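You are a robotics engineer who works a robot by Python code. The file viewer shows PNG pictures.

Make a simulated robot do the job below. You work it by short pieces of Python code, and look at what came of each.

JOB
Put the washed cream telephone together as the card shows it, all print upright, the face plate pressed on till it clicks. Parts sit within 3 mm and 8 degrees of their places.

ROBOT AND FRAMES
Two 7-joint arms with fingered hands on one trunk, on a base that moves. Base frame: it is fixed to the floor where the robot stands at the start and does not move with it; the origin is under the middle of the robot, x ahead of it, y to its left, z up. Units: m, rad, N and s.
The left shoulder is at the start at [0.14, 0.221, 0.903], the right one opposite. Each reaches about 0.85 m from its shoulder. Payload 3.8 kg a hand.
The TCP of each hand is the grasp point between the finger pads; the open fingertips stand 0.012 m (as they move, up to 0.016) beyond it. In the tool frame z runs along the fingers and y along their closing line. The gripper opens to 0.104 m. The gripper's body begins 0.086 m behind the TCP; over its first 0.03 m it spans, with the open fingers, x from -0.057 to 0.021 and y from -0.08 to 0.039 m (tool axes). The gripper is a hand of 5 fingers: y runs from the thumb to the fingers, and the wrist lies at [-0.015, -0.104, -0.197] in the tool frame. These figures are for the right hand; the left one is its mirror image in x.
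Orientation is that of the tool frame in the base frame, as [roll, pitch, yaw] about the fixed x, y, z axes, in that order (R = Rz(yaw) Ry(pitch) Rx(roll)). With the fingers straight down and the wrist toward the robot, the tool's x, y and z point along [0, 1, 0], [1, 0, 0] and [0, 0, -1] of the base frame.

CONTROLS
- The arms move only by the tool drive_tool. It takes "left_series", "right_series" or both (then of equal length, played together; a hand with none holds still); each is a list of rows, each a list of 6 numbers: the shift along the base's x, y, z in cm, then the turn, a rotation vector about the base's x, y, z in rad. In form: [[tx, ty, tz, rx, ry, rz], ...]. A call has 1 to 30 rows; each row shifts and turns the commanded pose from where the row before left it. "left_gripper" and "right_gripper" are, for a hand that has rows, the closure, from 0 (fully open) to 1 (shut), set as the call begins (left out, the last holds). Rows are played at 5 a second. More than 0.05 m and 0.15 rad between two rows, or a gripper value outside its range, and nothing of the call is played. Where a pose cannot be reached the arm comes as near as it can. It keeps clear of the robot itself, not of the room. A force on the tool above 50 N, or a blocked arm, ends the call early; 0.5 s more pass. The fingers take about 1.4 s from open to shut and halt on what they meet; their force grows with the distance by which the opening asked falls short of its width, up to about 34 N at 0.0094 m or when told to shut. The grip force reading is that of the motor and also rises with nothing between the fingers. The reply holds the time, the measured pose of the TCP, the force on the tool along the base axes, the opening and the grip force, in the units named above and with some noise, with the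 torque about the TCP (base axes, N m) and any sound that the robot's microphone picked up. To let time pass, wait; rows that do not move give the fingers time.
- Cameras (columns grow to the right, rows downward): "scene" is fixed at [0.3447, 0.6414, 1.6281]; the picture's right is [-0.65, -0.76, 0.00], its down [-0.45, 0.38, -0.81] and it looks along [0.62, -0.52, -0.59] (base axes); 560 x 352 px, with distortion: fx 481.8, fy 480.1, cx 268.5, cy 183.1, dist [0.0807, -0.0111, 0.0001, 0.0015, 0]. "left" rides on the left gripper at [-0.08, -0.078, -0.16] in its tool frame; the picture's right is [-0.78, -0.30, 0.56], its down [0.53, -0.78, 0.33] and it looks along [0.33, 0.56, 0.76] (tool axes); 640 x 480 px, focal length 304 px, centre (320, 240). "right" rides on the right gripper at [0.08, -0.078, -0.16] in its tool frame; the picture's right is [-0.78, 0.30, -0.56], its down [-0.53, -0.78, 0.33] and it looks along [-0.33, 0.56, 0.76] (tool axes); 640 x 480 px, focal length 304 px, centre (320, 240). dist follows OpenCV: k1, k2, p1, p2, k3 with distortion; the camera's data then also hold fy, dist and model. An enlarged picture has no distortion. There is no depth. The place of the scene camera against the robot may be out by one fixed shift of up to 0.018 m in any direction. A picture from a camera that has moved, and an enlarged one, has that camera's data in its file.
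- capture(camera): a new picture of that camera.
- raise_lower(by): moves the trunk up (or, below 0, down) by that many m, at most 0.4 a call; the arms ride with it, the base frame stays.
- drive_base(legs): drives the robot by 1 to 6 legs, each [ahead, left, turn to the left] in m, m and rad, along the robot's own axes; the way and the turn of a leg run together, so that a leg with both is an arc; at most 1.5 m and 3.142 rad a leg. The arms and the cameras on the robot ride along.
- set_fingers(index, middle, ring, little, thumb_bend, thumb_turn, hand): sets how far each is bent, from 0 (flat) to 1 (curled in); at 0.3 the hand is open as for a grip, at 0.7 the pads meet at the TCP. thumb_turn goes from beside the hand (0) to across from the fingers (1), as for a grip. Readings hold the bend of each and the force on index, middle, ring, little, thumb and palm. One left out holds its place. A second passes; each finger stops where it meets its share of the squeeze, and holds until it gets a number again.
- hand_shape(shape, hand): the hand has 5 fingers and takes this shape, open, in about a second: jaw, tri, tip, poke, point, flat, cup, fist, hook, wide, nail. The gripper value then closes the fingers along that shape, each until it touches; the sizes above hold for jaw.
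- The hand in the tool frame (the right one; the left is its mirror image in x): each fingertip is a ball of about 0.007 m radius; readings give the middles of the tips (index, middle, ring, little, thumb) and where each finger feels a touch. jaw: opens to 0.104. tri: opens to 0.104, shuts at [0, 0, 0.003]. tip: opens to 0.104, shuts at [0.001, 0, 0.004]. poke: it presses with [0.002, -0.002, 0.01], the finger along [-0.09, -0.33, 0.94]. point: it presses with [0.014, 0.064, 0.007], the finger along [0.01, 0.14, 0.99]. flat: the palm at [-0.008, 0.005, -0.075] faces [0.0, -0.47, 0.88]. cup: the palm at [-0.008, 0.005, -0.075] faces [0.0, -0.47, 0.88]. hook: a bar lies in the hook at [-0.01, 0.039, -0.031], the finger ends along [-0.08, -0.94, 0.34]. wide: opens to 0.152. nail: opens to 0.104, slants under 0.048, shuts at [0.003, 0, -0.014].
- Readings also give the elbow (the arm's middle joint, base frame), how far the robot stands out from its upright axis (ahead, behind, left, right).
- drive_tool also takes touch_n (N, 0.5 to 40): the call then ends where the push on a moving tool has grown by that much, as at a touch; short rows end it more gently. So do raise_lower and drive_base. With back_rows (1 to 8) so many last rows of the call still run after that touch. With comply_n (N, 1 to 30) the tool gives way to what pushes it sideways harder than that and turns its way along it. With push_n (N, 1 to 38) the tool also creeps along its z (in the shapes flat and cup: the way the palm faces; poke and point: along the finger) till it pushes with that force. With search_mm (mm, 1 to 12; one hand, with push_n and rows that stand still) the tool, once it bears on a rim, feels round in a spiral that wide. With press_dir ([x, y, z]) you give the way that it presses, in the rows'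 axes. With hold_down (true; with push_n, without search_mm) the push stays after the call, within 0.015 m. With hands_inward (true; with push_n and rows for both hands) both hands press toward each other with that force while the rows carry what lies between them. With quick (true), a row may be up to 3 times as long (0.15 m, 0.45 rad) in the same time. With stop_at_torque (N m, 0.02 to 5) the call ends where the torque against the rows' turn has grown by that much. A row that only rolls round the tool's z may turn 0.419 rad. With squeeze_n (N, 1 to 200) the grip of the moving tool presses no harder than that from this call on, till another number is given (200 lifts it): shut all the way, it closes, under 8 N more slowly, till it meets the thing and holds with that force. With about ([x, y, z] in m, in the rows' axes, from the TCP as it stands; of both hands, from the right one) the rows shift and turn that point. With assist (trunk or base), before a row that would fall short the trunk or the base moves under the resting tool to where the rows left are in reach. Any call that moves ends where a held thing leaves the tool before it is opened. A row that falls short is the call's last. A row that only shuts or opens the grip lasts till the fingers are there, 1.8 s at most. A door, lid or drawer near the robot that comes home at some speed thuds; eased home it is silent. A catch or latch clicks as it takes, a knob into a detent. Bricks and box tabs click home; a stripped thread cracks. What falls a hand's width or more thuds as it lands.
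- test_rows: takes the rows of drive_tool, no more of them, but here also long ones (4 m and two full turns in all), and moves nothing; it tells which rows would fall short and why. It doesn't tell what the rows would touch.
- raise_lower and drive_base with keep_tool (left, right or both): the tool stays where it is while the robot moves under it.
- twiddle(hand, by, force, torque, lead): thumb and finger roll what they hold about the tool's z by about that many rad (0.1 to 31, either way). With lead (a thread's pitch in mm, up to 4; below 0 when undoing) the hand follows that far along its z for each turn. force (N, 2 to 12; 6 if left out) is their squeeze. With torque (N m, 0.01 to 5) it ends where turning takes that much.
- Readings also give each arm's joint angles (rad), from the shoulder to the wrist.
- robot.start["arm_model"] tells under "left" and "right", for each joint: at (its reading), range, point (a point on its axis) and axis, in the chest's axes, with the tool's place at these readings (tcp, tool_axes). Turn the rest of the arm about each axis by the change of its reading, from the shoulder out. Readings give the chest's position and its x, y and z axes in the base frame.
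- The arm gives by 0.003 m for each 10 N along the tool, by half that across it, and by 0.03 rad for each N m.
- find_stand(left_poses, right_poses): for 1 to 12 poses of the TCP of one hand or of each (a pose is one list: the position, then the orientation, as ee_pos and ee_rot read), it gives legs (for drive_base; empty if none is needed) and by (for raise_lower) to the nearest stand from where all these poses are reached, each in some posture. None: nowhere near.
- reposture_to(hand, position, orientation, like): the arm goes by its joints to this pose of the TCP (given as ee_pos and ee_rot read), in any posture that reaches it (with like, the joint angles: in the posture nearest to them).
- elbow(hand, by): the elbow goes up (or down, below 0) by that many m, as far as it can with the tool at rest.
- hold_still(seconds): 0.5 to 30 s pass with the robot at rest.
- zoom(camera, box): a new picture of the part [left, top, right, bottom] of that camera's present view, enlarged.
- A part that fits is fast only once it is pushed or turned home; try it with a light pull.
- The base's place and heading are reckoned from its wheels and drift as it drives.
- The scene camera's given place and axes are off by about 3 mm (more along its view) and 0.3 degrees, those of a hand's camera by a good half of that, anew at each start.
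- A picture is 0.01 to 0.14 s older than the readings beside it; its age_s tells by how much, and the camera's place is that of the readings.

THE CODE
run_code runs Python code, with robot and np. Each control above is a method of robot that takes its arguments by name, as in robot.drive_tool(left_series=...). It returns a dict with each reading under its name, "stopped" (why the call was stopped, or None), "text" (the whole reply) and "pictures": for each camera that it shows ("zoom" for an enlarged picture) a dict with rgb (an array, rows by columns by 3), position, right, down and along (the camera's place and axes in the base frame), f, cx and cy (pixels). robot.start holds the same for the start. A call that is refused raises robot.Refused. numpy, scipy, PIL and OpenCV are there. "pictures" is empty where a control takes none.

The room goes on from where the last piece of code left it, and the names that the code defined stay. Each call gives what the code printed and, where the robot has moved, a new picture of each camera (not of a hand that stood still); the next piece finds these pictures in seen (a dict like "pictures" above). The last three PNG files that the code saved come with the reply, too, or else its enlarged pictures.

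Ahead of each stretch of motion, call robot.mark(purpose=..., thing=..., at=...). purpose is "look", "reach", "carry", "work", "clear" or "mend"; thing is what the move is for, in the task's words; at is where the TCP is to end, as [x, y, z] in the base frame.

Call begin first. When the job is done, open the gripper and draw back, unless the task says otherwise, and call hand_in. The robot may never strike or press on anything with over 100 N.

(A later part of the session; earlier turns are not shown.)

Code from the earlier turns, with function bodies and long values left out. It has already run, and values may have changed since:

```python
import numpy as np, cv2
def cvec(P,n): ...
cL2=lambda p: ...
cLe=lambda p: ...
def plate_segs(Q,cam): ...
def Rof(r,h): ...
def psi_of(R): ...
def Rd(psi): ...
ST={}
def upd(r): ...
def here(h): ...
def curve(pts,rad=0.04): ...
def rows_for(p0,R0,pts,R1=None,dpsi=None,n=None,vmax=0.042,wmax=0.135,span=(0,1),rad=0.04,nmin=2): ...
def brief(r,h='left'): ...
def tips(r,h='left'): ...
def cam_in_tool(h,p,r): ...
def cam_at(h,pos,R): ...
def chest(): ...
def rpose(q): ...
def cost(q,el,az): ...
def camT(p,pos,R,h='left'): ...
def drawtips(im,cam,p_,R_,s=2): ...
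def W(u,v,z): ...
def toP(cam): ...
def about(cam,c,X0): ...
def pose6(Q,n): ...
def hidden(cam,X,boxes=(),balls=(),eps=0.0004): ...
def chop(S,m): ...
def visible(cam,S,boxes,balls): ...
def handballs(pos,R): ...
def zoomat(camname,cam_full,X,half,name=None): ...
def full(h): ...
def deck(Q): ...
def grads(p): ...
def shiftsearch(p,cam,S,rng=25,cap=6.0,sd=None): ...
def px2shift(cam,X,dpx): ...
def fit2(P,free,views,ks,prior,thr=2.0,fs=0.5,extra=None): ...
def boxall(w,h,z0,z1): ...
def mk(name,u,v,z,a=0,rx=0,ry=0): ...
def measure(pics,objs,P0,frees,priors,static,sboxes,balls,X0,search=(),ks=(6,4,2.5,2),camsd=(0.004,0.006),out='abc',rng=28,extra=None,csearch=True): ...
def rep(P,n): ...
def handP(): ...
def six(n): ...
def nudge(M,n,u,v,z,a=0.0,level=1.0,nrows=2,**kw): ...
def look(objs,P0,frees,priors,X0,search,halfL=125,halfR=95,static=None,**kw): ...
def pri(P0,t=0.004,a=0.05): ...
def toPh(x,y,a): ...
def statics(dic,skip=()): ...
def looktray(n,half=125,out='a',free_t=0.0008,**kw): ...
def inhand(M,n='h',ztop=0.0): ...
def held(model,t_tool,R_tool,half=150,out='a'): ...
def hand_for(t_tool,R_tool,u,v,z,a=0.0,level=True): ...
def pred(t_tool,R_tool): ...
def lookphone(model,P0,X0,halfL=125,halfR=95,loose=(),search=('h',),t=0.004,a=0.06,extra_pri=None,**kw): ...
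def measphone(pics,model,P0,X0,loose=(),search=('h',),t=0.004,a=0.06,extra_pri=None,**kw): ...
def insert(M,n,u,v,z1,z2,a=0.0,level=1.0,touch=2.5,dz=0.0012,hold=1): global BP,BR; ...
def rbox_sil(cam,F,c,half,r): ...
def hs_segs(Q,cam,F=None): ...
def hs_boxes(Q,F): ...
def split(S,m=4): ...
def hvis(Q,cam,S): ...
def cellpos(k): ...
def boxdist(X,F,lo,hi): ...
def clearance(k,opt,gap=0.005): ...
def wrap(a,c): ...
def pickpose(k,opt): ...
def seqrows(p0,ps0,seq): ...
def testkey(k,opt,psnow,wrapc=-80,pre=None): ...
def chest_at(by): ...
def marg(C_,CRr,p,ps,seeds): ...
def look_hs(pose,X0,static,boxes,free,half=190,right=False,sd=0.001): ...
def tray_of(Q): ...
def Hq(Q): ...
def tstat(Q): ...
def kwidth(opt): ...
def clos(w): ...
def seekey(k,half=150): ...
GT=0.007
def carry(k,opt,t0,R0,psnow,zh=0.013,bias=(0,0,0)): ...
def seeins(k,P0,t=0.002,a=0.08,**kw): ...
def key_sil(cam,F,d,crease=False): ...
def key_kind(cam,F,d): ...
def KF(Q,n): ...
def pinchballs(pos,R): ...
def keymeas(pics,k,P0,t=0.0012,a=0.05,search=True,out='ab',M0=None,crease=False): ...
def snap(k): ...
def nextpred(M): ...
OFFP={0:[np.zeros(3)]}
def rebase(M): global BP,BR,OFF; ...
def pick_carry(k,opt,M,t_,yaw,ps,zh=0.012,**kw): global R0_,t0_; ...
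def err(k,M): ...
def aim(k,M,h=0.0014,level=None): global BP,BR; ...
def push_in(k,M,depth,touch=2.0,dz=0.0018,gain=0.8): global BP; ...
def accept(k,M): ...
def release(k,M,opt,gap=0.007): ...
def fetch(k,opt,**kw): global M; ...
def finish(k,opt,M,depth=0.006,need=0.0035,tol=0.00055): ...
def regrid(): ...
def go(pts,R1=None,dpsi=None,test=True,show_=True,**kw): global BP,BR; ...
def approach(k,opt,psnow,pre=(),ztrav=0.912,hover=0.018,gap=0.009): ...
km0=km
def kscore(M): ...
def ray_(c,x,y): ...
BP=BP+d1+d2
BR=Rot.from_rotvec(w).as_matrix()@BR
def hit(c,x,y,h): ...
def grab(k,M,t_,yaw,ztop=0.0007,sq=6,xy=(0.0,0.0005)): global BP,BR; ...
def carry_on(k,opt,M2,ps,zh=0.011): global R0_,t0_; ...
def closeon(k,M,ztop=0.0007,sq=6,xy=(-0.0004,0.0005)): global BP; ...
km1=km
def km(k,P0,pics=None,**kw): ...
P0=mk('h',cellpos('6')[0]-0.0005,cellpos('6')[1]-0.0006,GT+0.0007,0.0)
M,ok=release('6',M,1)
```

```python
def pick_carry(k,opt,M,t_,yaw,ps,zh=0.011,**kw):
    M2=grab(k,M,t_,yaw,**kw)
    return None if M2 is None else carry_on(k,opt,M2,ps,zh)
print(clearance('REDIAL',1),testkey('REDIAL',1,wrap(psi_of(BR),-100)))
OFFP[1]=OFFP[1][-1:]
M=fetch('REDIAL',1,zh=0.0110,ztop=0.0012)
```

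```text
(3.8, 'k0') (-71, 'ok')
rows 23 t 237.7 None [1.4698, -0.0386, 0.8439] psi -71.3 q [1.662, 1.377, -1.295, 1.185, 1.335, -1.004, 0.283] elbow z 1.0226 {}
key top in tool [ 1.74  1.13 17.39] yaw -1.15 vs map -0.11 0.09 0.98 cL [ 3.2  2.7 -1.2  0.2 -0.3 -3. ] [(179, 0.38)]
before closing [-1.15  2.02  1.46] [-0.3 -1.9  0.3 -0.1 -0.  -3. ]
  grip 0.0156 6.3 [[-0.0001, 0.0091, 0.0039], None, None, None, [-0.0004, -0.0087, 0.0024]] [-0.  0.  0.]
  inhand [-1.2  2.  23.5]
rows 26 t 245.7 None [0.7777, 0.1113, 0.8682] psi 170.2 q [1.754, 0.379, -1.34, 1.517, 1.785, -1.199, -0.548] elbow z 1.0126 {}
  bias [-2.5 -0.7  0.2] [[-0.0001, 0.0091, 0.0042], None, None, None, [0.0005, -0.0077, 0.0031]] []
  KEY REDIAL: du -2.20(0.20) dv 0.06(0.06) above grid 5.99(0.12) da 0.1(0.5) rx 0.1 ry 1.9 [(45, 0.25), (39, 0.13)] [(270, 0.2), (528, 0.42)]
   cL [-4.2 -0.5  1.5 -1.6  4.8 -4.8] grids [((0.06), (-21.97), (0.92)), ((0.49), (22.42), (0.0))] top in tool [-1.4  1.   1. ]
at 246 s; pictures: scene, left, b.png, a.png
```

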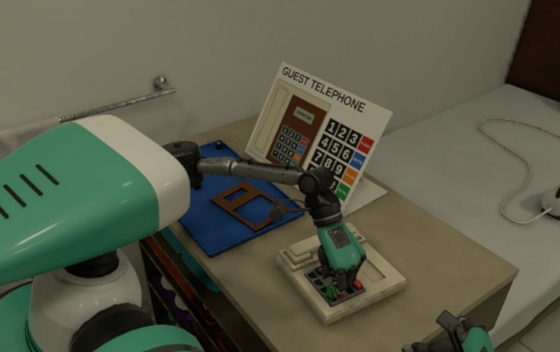

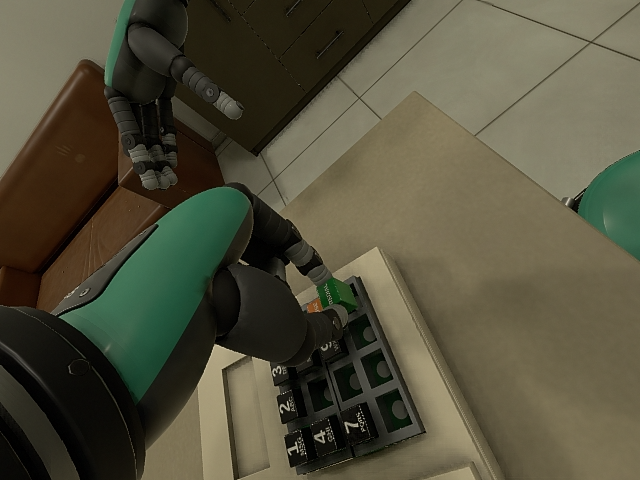

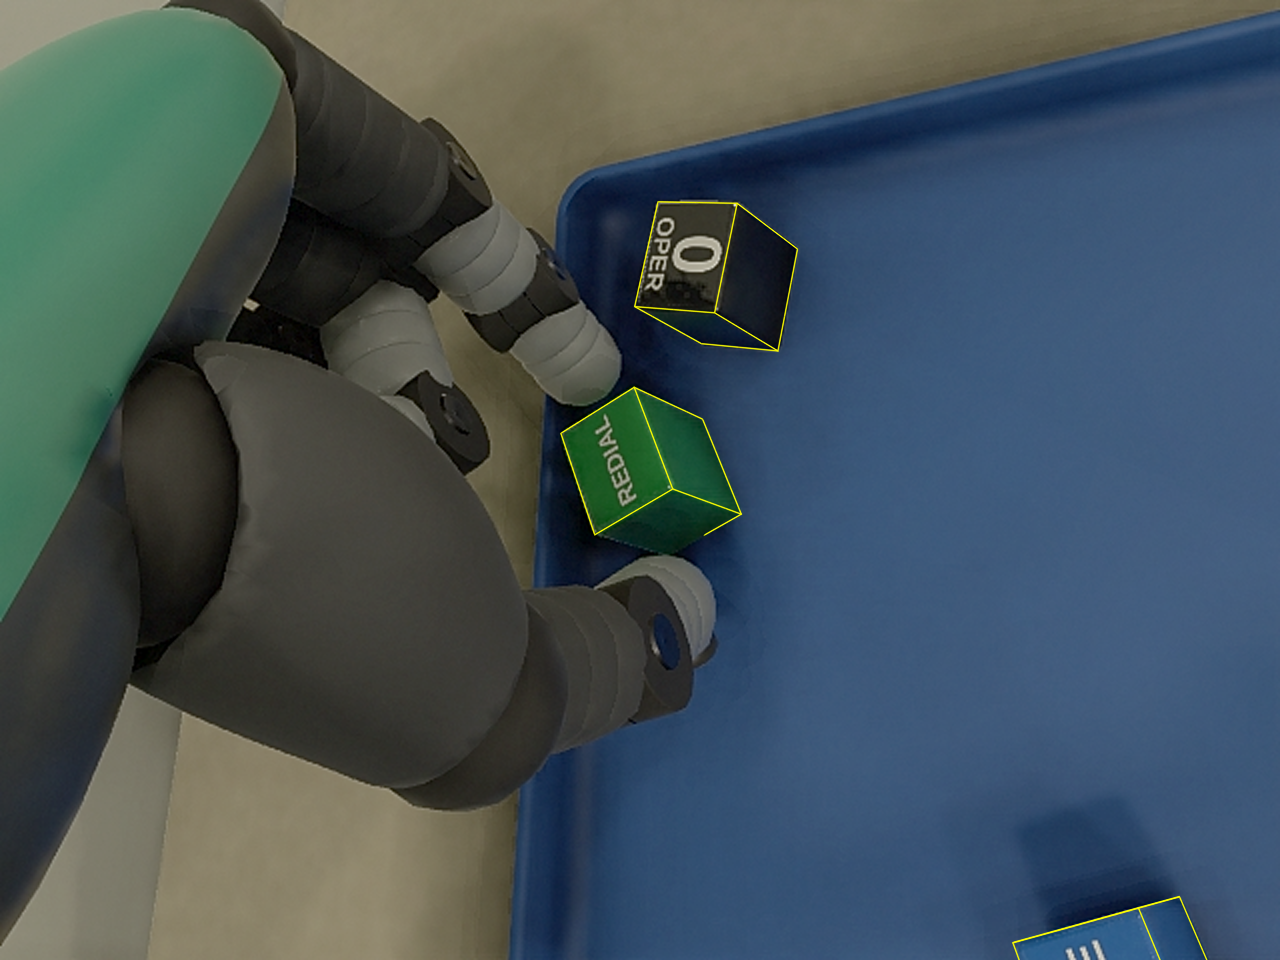

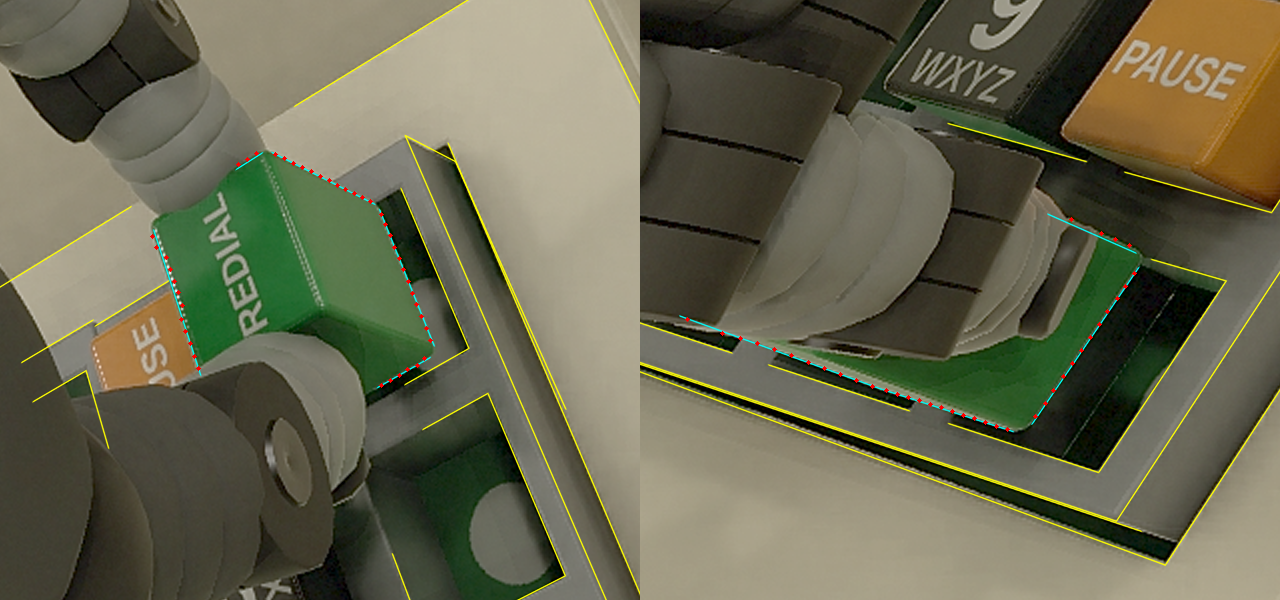

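```python
M,ok=finish('REDIAL',1,M,depth=0.0055,tol=0.0007);regrid();print(ok)
```

```text
KEY REDIAL: du -0.26(0.14) dv -0.13(0.06) above grid 2.23(0.11) da 0.3(0.5) rx 0.1 ry 1.7 [(48, 0.14), (38, 0.14)] [(263, 0.17), (504, 0.4)]
   cL [-4.4 -0.6  2.  -1.1  2.9 -4.6] grids [((0.06), (-22.03), (0.9)), ((0.49), (22.38), (-0.02))] top in tool [-1.5  0.9  0.9]
  push None [-0.4, -0.3, 0.5] [[0.0006, 0.0091, 0.0037], None, None, None, [-0.0002, -0.0087, 0.003]]
  KEY REDIAL: du 0.22(0.36) dv 0.17(0.10) above grid -4.93(0.38) da 0.3(0.8) rx -0.7 ry 2.0 [(27, 0.35), (20, 0.13)] [(241, 0.18), (460, 0.42)]
   cL [-3.9 -0.2  2.2 -0.8  2.4 -4.3] grids [((0.11), (-22.05), (0.93)), ((0.51), (22.37), (-0.04))] top in tool [-1.3  0.9  0.5]
  KEY REDIAL: du 0.58(0.45) dv 0.18(0.42) above grid -11.97(0.43) da -0.0(1.1) rx 0.3 ry 0.4 [(22, 0.14), (5, 0.3)] [(227, 0.14), (400, 0.4)]
   cL [ 0.1  0.  -0.6  0.2  1.5 -4.8] grids [((0.1), (-22.06), (0.91)), ((0.5), (22.33), (-0.02))] top in tool [-1.8  0.5  7. ]
  seated 0.0247 None []
True
at 250 s; pictures: scene, left, a.png
```

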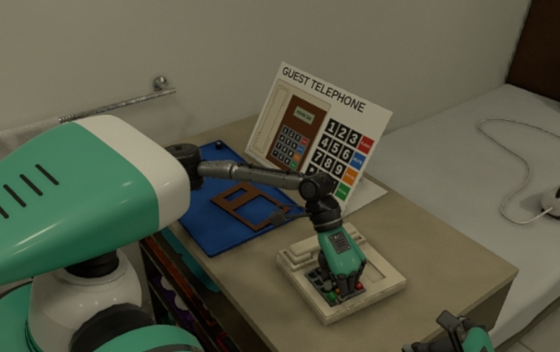

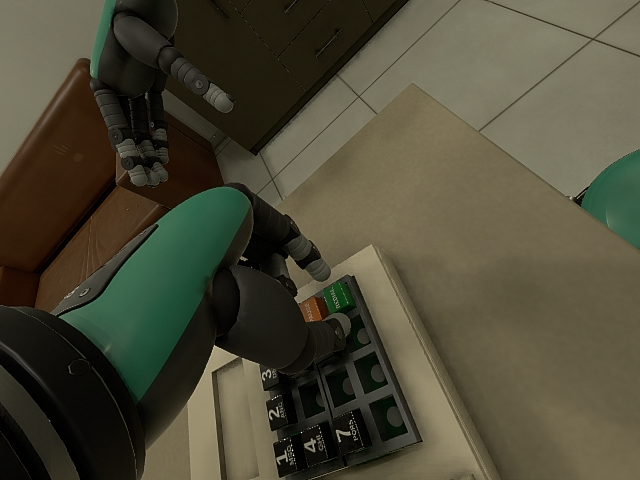

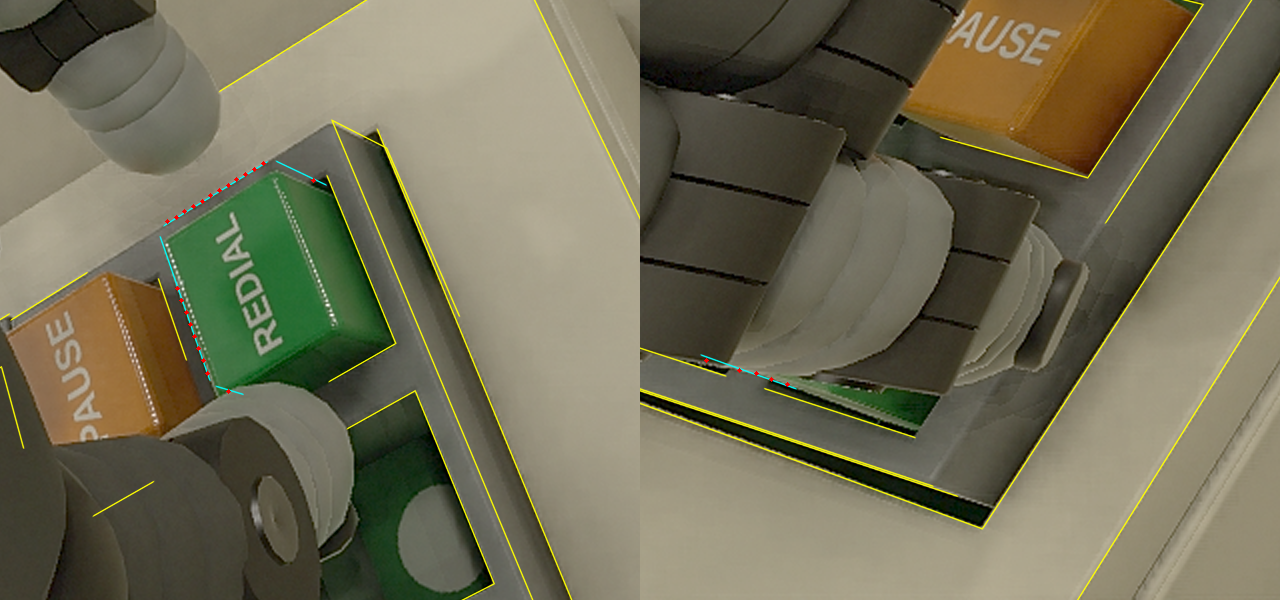

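```python
ps_=wrap(psi_of(BR),-100)
print(clearance('*',2),testkey('*',2,ps_))
print('#',clearance('#',0),testkey('#',0,-10.6),'5',clearance('5',0),testkey('5',0,-100),'8',testkey('8',2,-100),'MUTE',[testkey('MUTE',o,-10) for o in (0,1,2)])
```

```text
(20.4, 'disp') (-110, 'ok')
# (45.0, 'plate') (-182, 'ok') 5 (9.7, 'plate') (-49, 'ok') 8 (-179, 'ok') MUTE [(15, 'ok'), (-75, 'ok'), (-255, ' row 4, 5, 6, 7 (row 4: joint 3, 6 at its end (1 is at the shoulder); short by 0.08')]
at 250 s; pictures: scene
```

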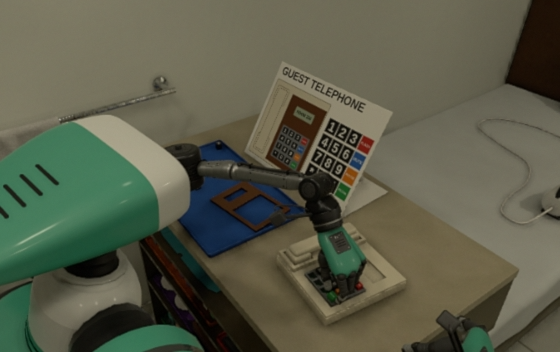

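```python
if testkey('*',2,ps_)[1]=='ok': M=fetch('*',2,zh=0.0115,ztop=0.0012)
```

```text
rows 24 t 254.7 None [1.4709, 0.069, 0.8448] psi -110.5 q [1.506, 1.684, -1.22, 1.323, 2.014, -1.058, -0.709] elbow z 1.0362 {}
key top in tool [ 0.5   1.2  19.12] yaw -1.28 vs map -0.02 -0.22 1.23 cL [ 1.5  1.3  0.5 -2.3 -2.1 -0.8] [(286, 0.41)]
before closing [-0.1  -0.11  1.25] [ 0.   0.5  0.  -3.8 -2.3 -1.3]
  grip 0.0144 5.8 [[-0.0016, 0.0069, 0.0033], None, None, None, [-0.0003, -0.011, 0.0032]] [ 0. -0.  0.]
  inhand [-0.1 -0.1 23.3]
rows 23 t 262.3 None [0.8474, 0.0985, 0.8697] psi -10.8 q [2.251, -0.031, -1.918, 1.314, 1.778, -1.941, 2.695] elbow z 1.129 {}
  bias [ 1.8 -3.7 -4.8] [[-0.0012, 0.0068, 0.0039], None, None, None, [-0.0002, -0.01, 0.0034]] []
  KEY *: du 0.98(0.23) dv 4.17(0.11) above grid 10.10(0.17) da -1.6(0.7) rx -0.1 ry -0.5 [(49, 0.16), (27, 0.34)] [(394, 0.28), (613, 0.3)]
   cL [ 0.8 -0.6 -0.6  0.8 -3.  -3.4] grids [((0.2), (-22.14), (0.88)), ((0.53), (22.25), (0.03))] top in tool [-1.2 -1.   0.1]
at 262 s; pictures: scene, left, b.png, a.png
```

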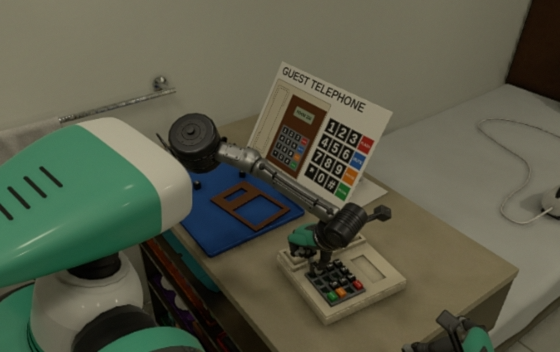

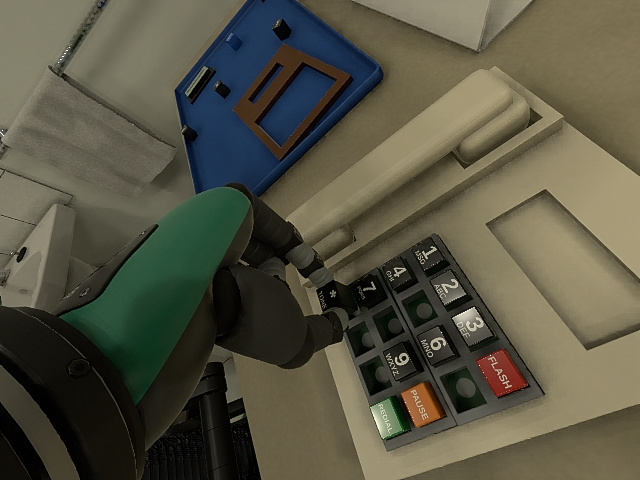

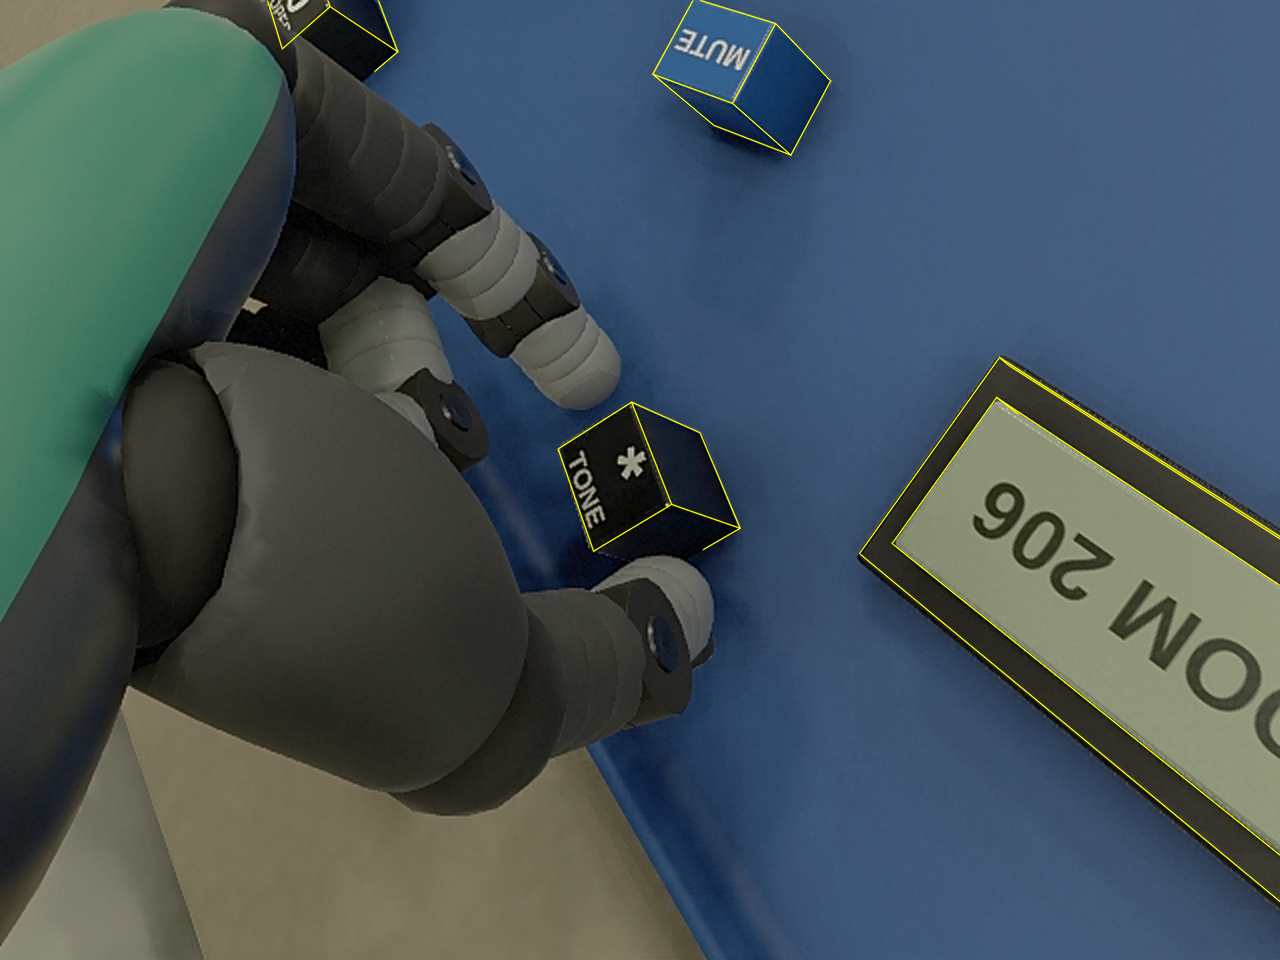

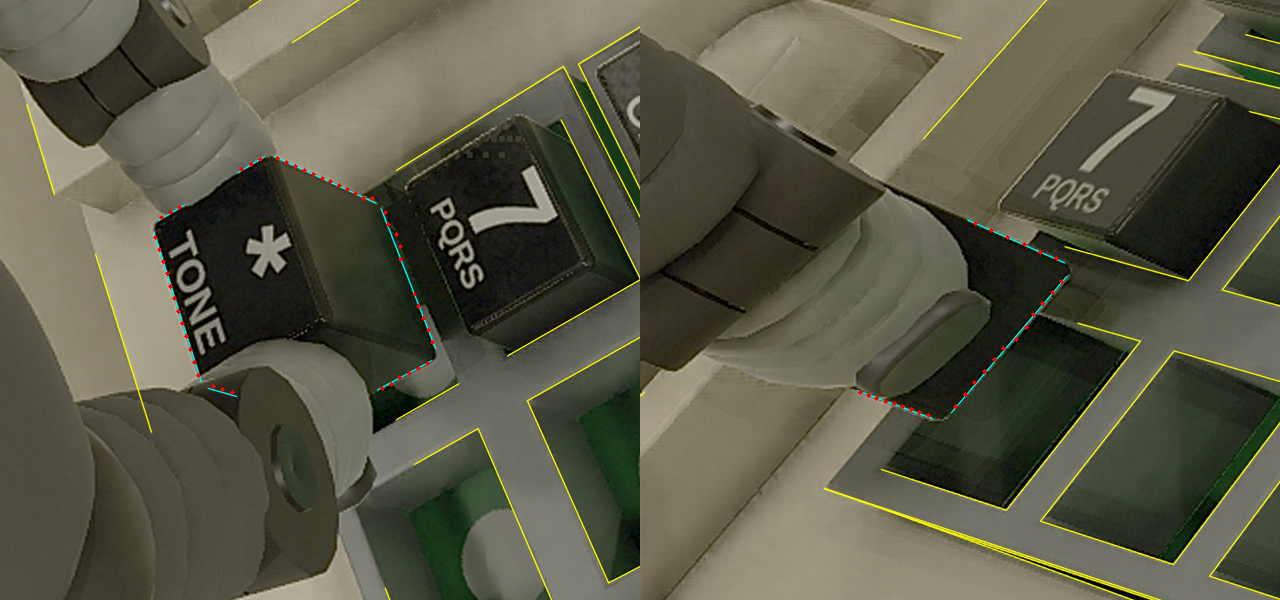

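```python
OFFP[2]=OFFP[2][-1:]
M,ok=finish('*',2,M,depth=0.005,tol=0.0007);regrid();print(ok)
```

```text
KEY *: du -0.27(0.16) dv 0.20(0.10) above grid 2.29(0.20) da -0.1(0.6) rx -0.1 ry -0.7 [(51, 0.33), (27, 0.51)] [(367, 0.26), (610, 0.31)]
   cL [ 0.5 -0.3  0.3  2.1 -3.2 -2.7] grids [((0.2), (-22.14), (0.88)), ((0.55), (22.25), (0.02))] top in tool [-1.  -1.   0.4]
  push None [-0.4, 0.1, -0.1] [[-0.0012, 0.0067, 0.0043], None, None, None, [0.0003, -0.0107, 0.003]]
  KEY *: du -0.35(0.31) dv -0.42(0.22) above grid -4.40(0.45) da 0.9(0.9) rx 0.4 ry -0.5 [(30, 0.22), (6, 0.73)] [(368, 0.24), (597, 0.37)]
   cL [-0.1 -1.   0.8 -2.3 -0.4  3.5] grids [((0.01), (-22.25), (0.54)), ((0.55), (22.79), (0.26))] top in tool [-1.1 -1.1  0.2]
  KEY *: du -0.10(0.52) dv 0.10(0.26) above grid -12.12(0.67) da 0.4(0.9) rx -0.2 ry -0.1 [(33, 0.09), (2, 0.54)] [(378, 0.25), (563, 0.37)]
   cL [-0.2  0.4 -0.5 -0.   1.   4.6] grids [((-0.12), (-22.25), (0.52)), ((0.64), (22.81), (0.33))] top in tool [-1.4 -1.5  7.5]
  seated 0.0233 None []
True
at 266 s; pictures: scene, left, a.png
```

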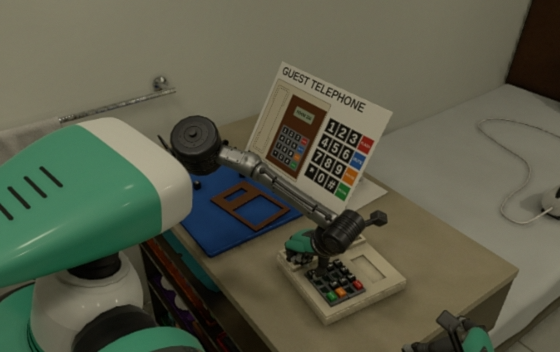

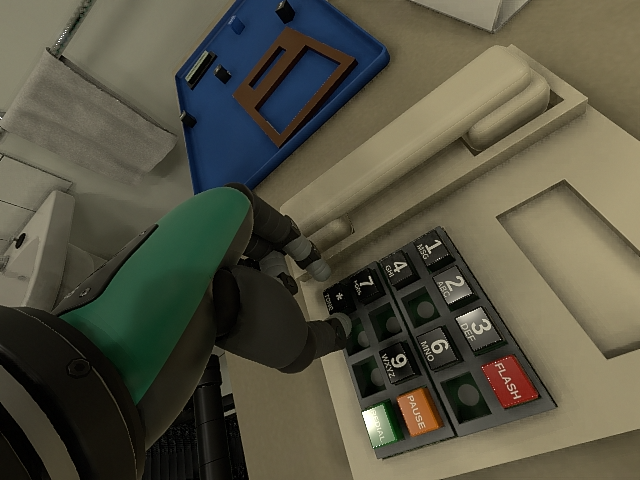

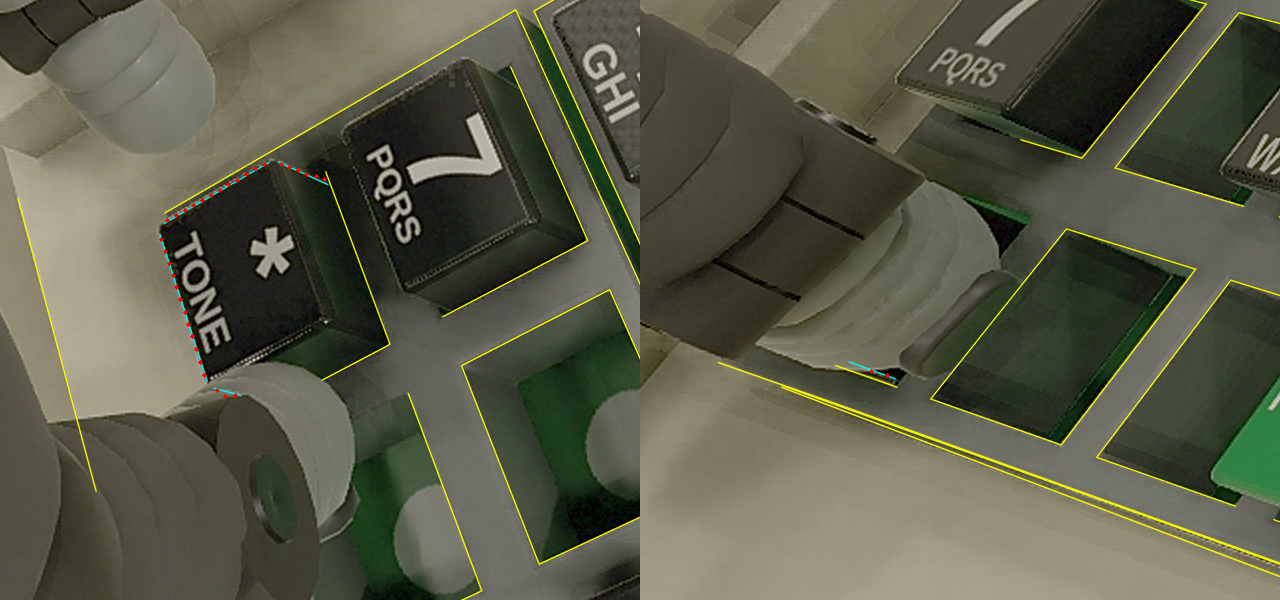

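```python
def fetch(k,opt,gap=0.009,**kw):
    global M
    psnow=wrap(psi_of(BR),-100)
    r,ps=approach(k,opt,psnow,ztrav=0.912,gap=gap)
    if r is None:return None
    M,t_,R_,yaw=seekey(k)
    if np.hypot(t_[0],t_[1])>0.007 or abs(yaw)>5 or abs(t_[2]-0.018)>0.005: print('UNEXPECTED');return None
    return pick_carry(k,opt,M,t_,yaw*0.7,ps,**kw)
tk=testkey('0',2,wrap(psi_of(BR),-100));print(clearance('0',2),tk)
if tk[1]=='ok': M=fetch('0',2,gap=0.006,zh=0.012,ztop=0.0024)
```

```text
(66.8, 'kMUTE') (-107, 'ok')
rows 22 t 270.8 None [1.4561, -0.0639, 0.8408] psi -107.0 q [2.049, 1.121, -1.913, 0.654, 2.204, -1.044, -0.801] elbow z 1.0467 {}
key top in tool [ 2.31  4.07 15.94] yaw -1.27 vs map -0.03 -0.03 1.23 cL [ 3.  -1.5 -2.7  0.4  0.6 -0.7] [(58, 0.49)]
before closing [-0.96  1.01  6.49] [-1.  -0.4  4.1 -0.  -0.1 -0.6]
NOT CLOSED
at 272 s; pictures: scene, left, a.png, b.png
```

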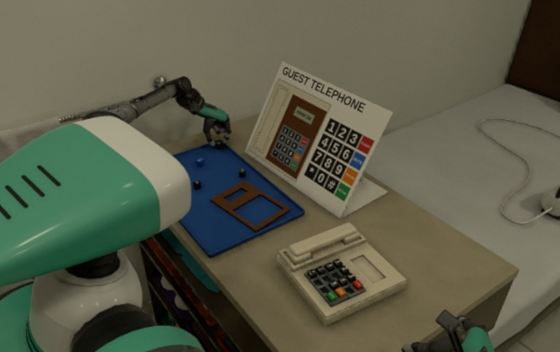

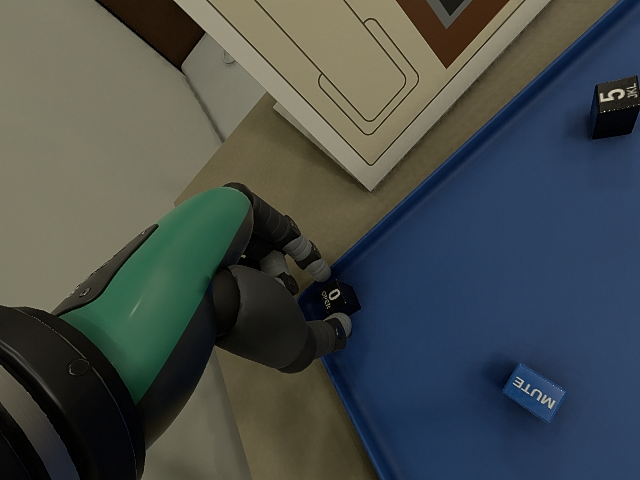

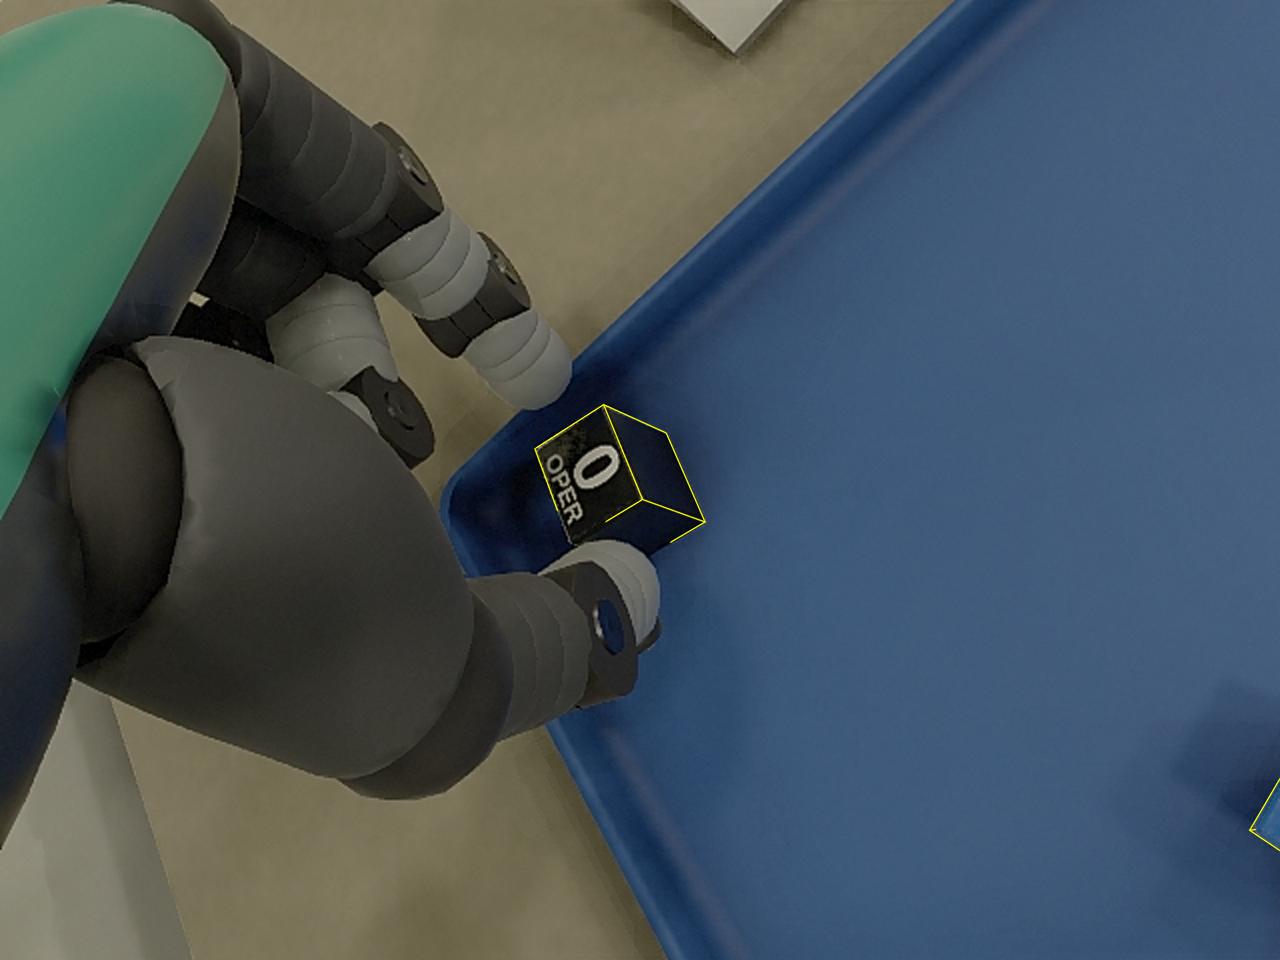

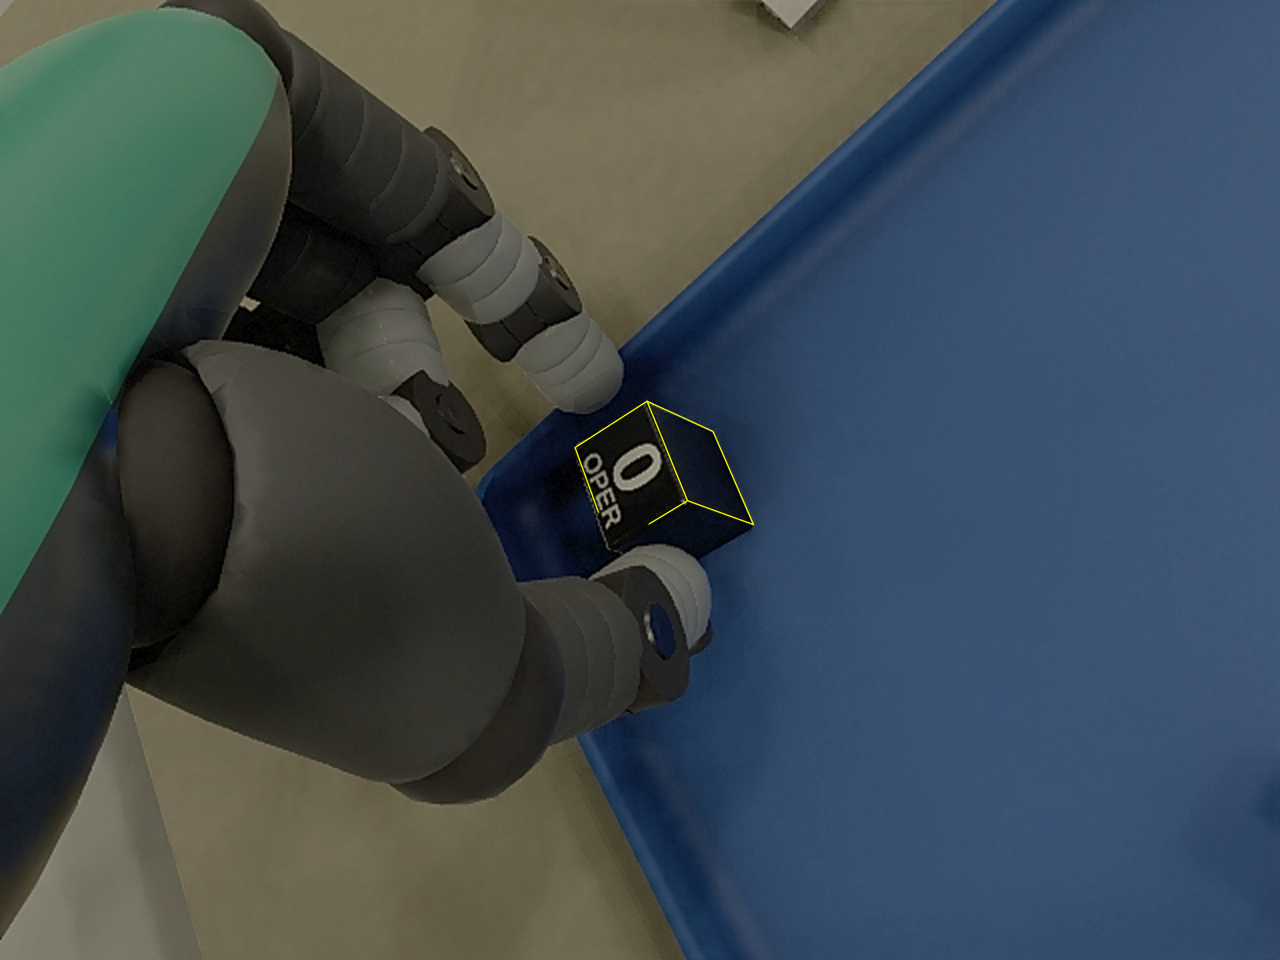

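```python
brief(ST);tips(ST)
for half in (260,320):
    M=looktray('k0',half,free_t=0.0004,ks=(7,5,3,2),rng=16,out='b');t1,_=inhand(M,'h',0.022);print(half,(t1*1e3).round(2),(cvec(M,'cL')*1e3).round(1),M['_info'])
print(BP)
```

```text
t 272.0 stop None pos [1.4586, -0.0691, 0.8292] psi -106.0 tilt [-0.05  0.05] F [0.8, 0.2, -0.7] w 0.0228 grip 0.0
  q [1.991, 1.079, -1.89, 0.578, 2.238, -1.035, -0.829] elbow [1.3471, 0.3142, 1.0413] chest [0.9054, 0.5653, 1.0402]
   left joints allow a turn about the tool's z of : [0.0, -1.92]
   right joints allow a turn about the tool's z of : [0.0, 0.0]
   left_touch : [[-0.0012, 0.0067, 0.0043], None, None, None, [0.0003, -0.0107, 0.003]]
   stopped in row 8 (left hand) : the force on the tool changed by as much as was asked; the commanded pose now lies on the row's line, as far along as the tool got
   left_mean force : [-0.14, 0.02, -0.31]
   right_mean force : [-0.07, 0.09, 0.03]
   stopped in row 5 (left hand) : the force on the tool changed by as much as was asked; the commanded pose now lies on the row's line, as far along as the tool got
   stopped in row 4 (left hand) : the force on the tool changed by as much as was asked; the commanded pose now lies on the row's line, as far along as the tool got
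   stopped in row 6 (left hand) : the force on the tool changed by as much as was asked; the commanded pose now lies on the row's line, as far along as the tool got
   the left wrist leant on something, up to 5 N : 
  tips [[-0.0003, 0.0193, 0.0041], [0.0088, -0.0042, -0.0472], [0.0254, -0.0069, -0.0554], [0.0357, -0.0079, -0.0616], [-0.0009, -0.0203, 0.0037]] bend [0.6, 0.93, 0.95, 0.96, 0.61, 1.0] ff [0.0, 0.0, 0.1, 0.0, 0.0, 0.1]
260 [-1.97 -0.44  3.73] [-1.9  1.2  1.3 -0.3 -0.5 -0.4] [(90, 0.58)]
320 [-1.94 -0.47  3.52] [-1.8  1.2  1.1 -0.4  0.9 -3.1] [(148, 0.44)]
[ 1.4567 -0.0719  0.8305]
at 272 s; pictures: b.png
```

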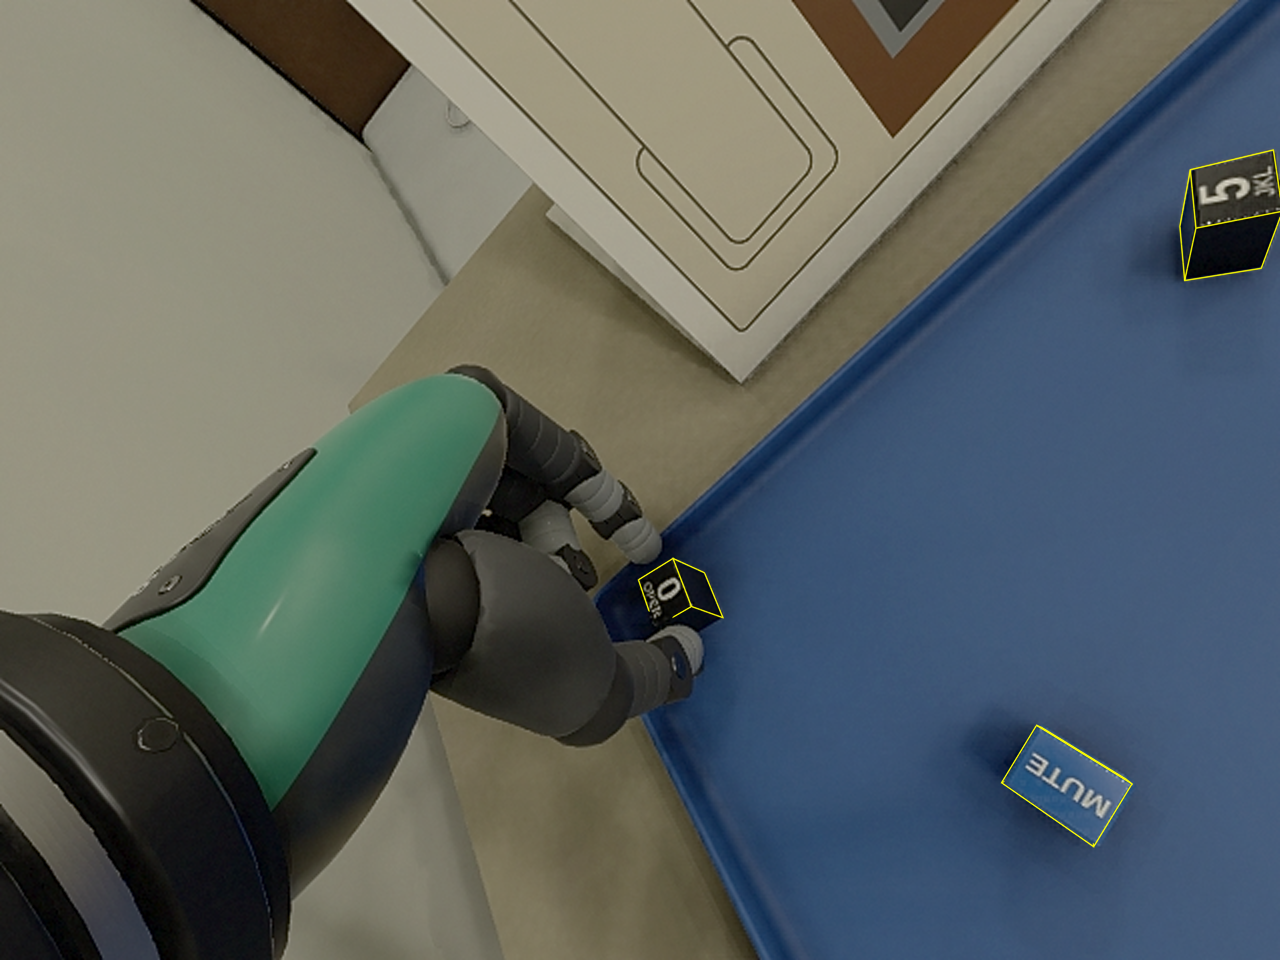

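```python
def upd(r):
    if 'left_ee_pos' in r:
        for k_ in [k_ for k_ in ST if k_ not in robot.start]: ST.pop(k_)
        ST.update({k:v for k,v in r.items() if k!='pictures'})
        for k_ in r:
            if 'leant' in k_ or 'sound' in k_ or 'click' in k_ or 'thud' in k_: print('  !!',k_,r[k_])
    return r
robot.mark(purpose='reach',thing='key 0',at=[float(x) for x in BP])
M2=closeon('0',M,ztop=0.0021)
M=carry_on('0',2,M2,-107,zh=0.012)
```

```text
grip 0.0117 5.5 [[-0.0003, 0.0086, 0.0038], None, None, None, [0.0004, -0.0097, 0.0027]] [-1.5 -0.   1.4]
  inhand [-0.6 -0.5 24.3]
rows 24 t 278.2 None [0.8251, 0.1082, 0.867] psi -10.3 q [2.15, -0.084, -1.824, 1.248, 1.691, -2.009, 2.73] elbow z 1.1043 {}
  bias [-0.3  0.2  0.6] [[-0.0011, 0.0082, 0.0039], None, None, None, [0.0, -0.0093, 0.0033]] []
  KEY 0: du 1.78(0.20) dv 0.33(0.10) above grid 3.94(0.19) da -0.2(0.8) rx 0.3 ry -1.3 [(47, 0.41), (26, 0.16)] [(423, 0.23), (541, 0.37)]
   cL [-0.3 -0.8 -0.5 -0.4 -2.1  0. ] grids [((-0.4), (-22.32), (0.36)), ((0.56), (22.72), (0.24))] top in tool [-1.8 -0.1  2.6]
at 278 s; pictures: scene, left, a.png
```

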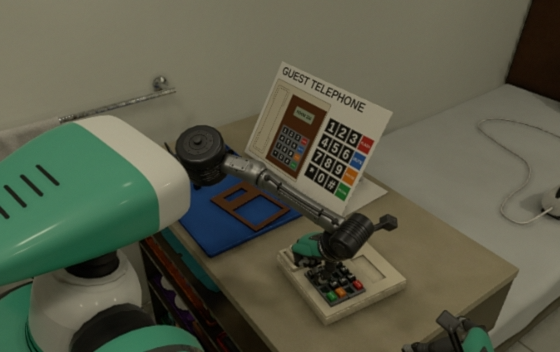

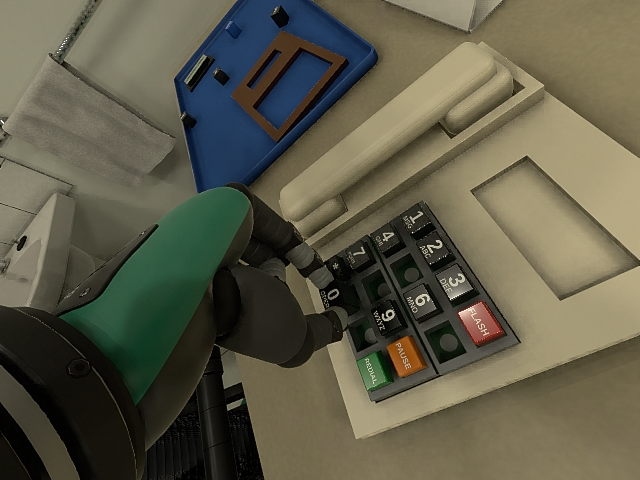

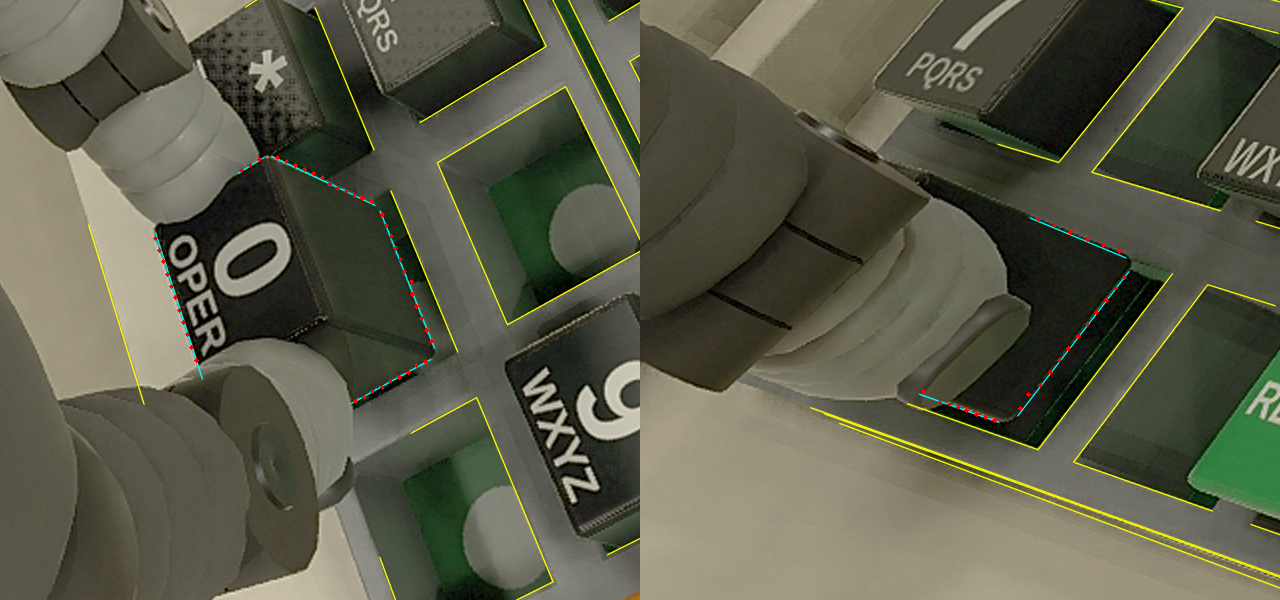

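```python
M,ok=finish('0',2,M,depth=0.0028,need=0.001,tol=0.0006);regrid();print(ok)
```

```text
KEY 0: du -0.84(0.16) dv 0.52(0.11) above grid 2.37(0.17) da -0.2(0.7) rx 0.3 ry -1.3 [(48, 0.35), (27, 0.5)] [(421, 0.25), (554, 0.38)]
   cL [-1.2 -0.4  0.2 -0.3 -2.   0.2] grids [((-0.39), (-22.32), (0.39)), ((0.56), (22.72), (0.27))] top in tool [-1.9 -0.1  2.5]
  KEY 0: du -0.17(0.16) dv -0.54(0.12) above grid 1.18(0.21) da -0.0(0.7) rx 0.5 ry -1.4 [(48, 0.31), (22, 0.84)] [(423, 0.24), (547, 0.37)]
   cL [-1.4 -1.1  0.  -0.3 -2.1  0.5] grids [((-0.39), (-22.33), (0.39)), ((0.55), (22.7), (0.27))] top in tool [-1.9 -0.2  2.3]
  push None [0.2, -0.1, 1.0] [[-0.001, 0.0094, 0.0048], None, None, None, [-0.0004, -0.0099, 0.0031]]
  KEY 0: du 0.68(0.29) dv 0.12(0.13) above grid -2.84(0.46) da 0.3(0.9) rx 0.7 ry -1.0 [(26, 0.2), (14, 0.32)] [(403, 0.23), (524, 0.38)]
   cL [-0.6 -0.7  0.  -1.6 -3.3  0.2] grids [((-0.4), (-22.23), (0.27)), ((0.58), (22.74), (0.27))] top in tool [-1.9 -0.3  2.4]
  KEY 0: du -0.31(0.40) dv 0.45(0.28) above grid -12.53(0.36) da 0.5(0.8) rx -0.2 ry -0.4 [(31, 0.12), (7, 0.28)] [(426, 0.23), (518, 0.37)]
   cL [-0.1 -0.1  0.5 -1.1 -2.5  0.7] grids [((-0.4), (-22.22), (0.24)), ((0.59), (22.74), (0.27))] top in tool [-2.6  0.4 12.6]
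  seated 0.0275 [[-0.0034, 0.0225, 0.0125], None, None, None, None] []
True
at 283 s; pictures: scene, left, a.png
```

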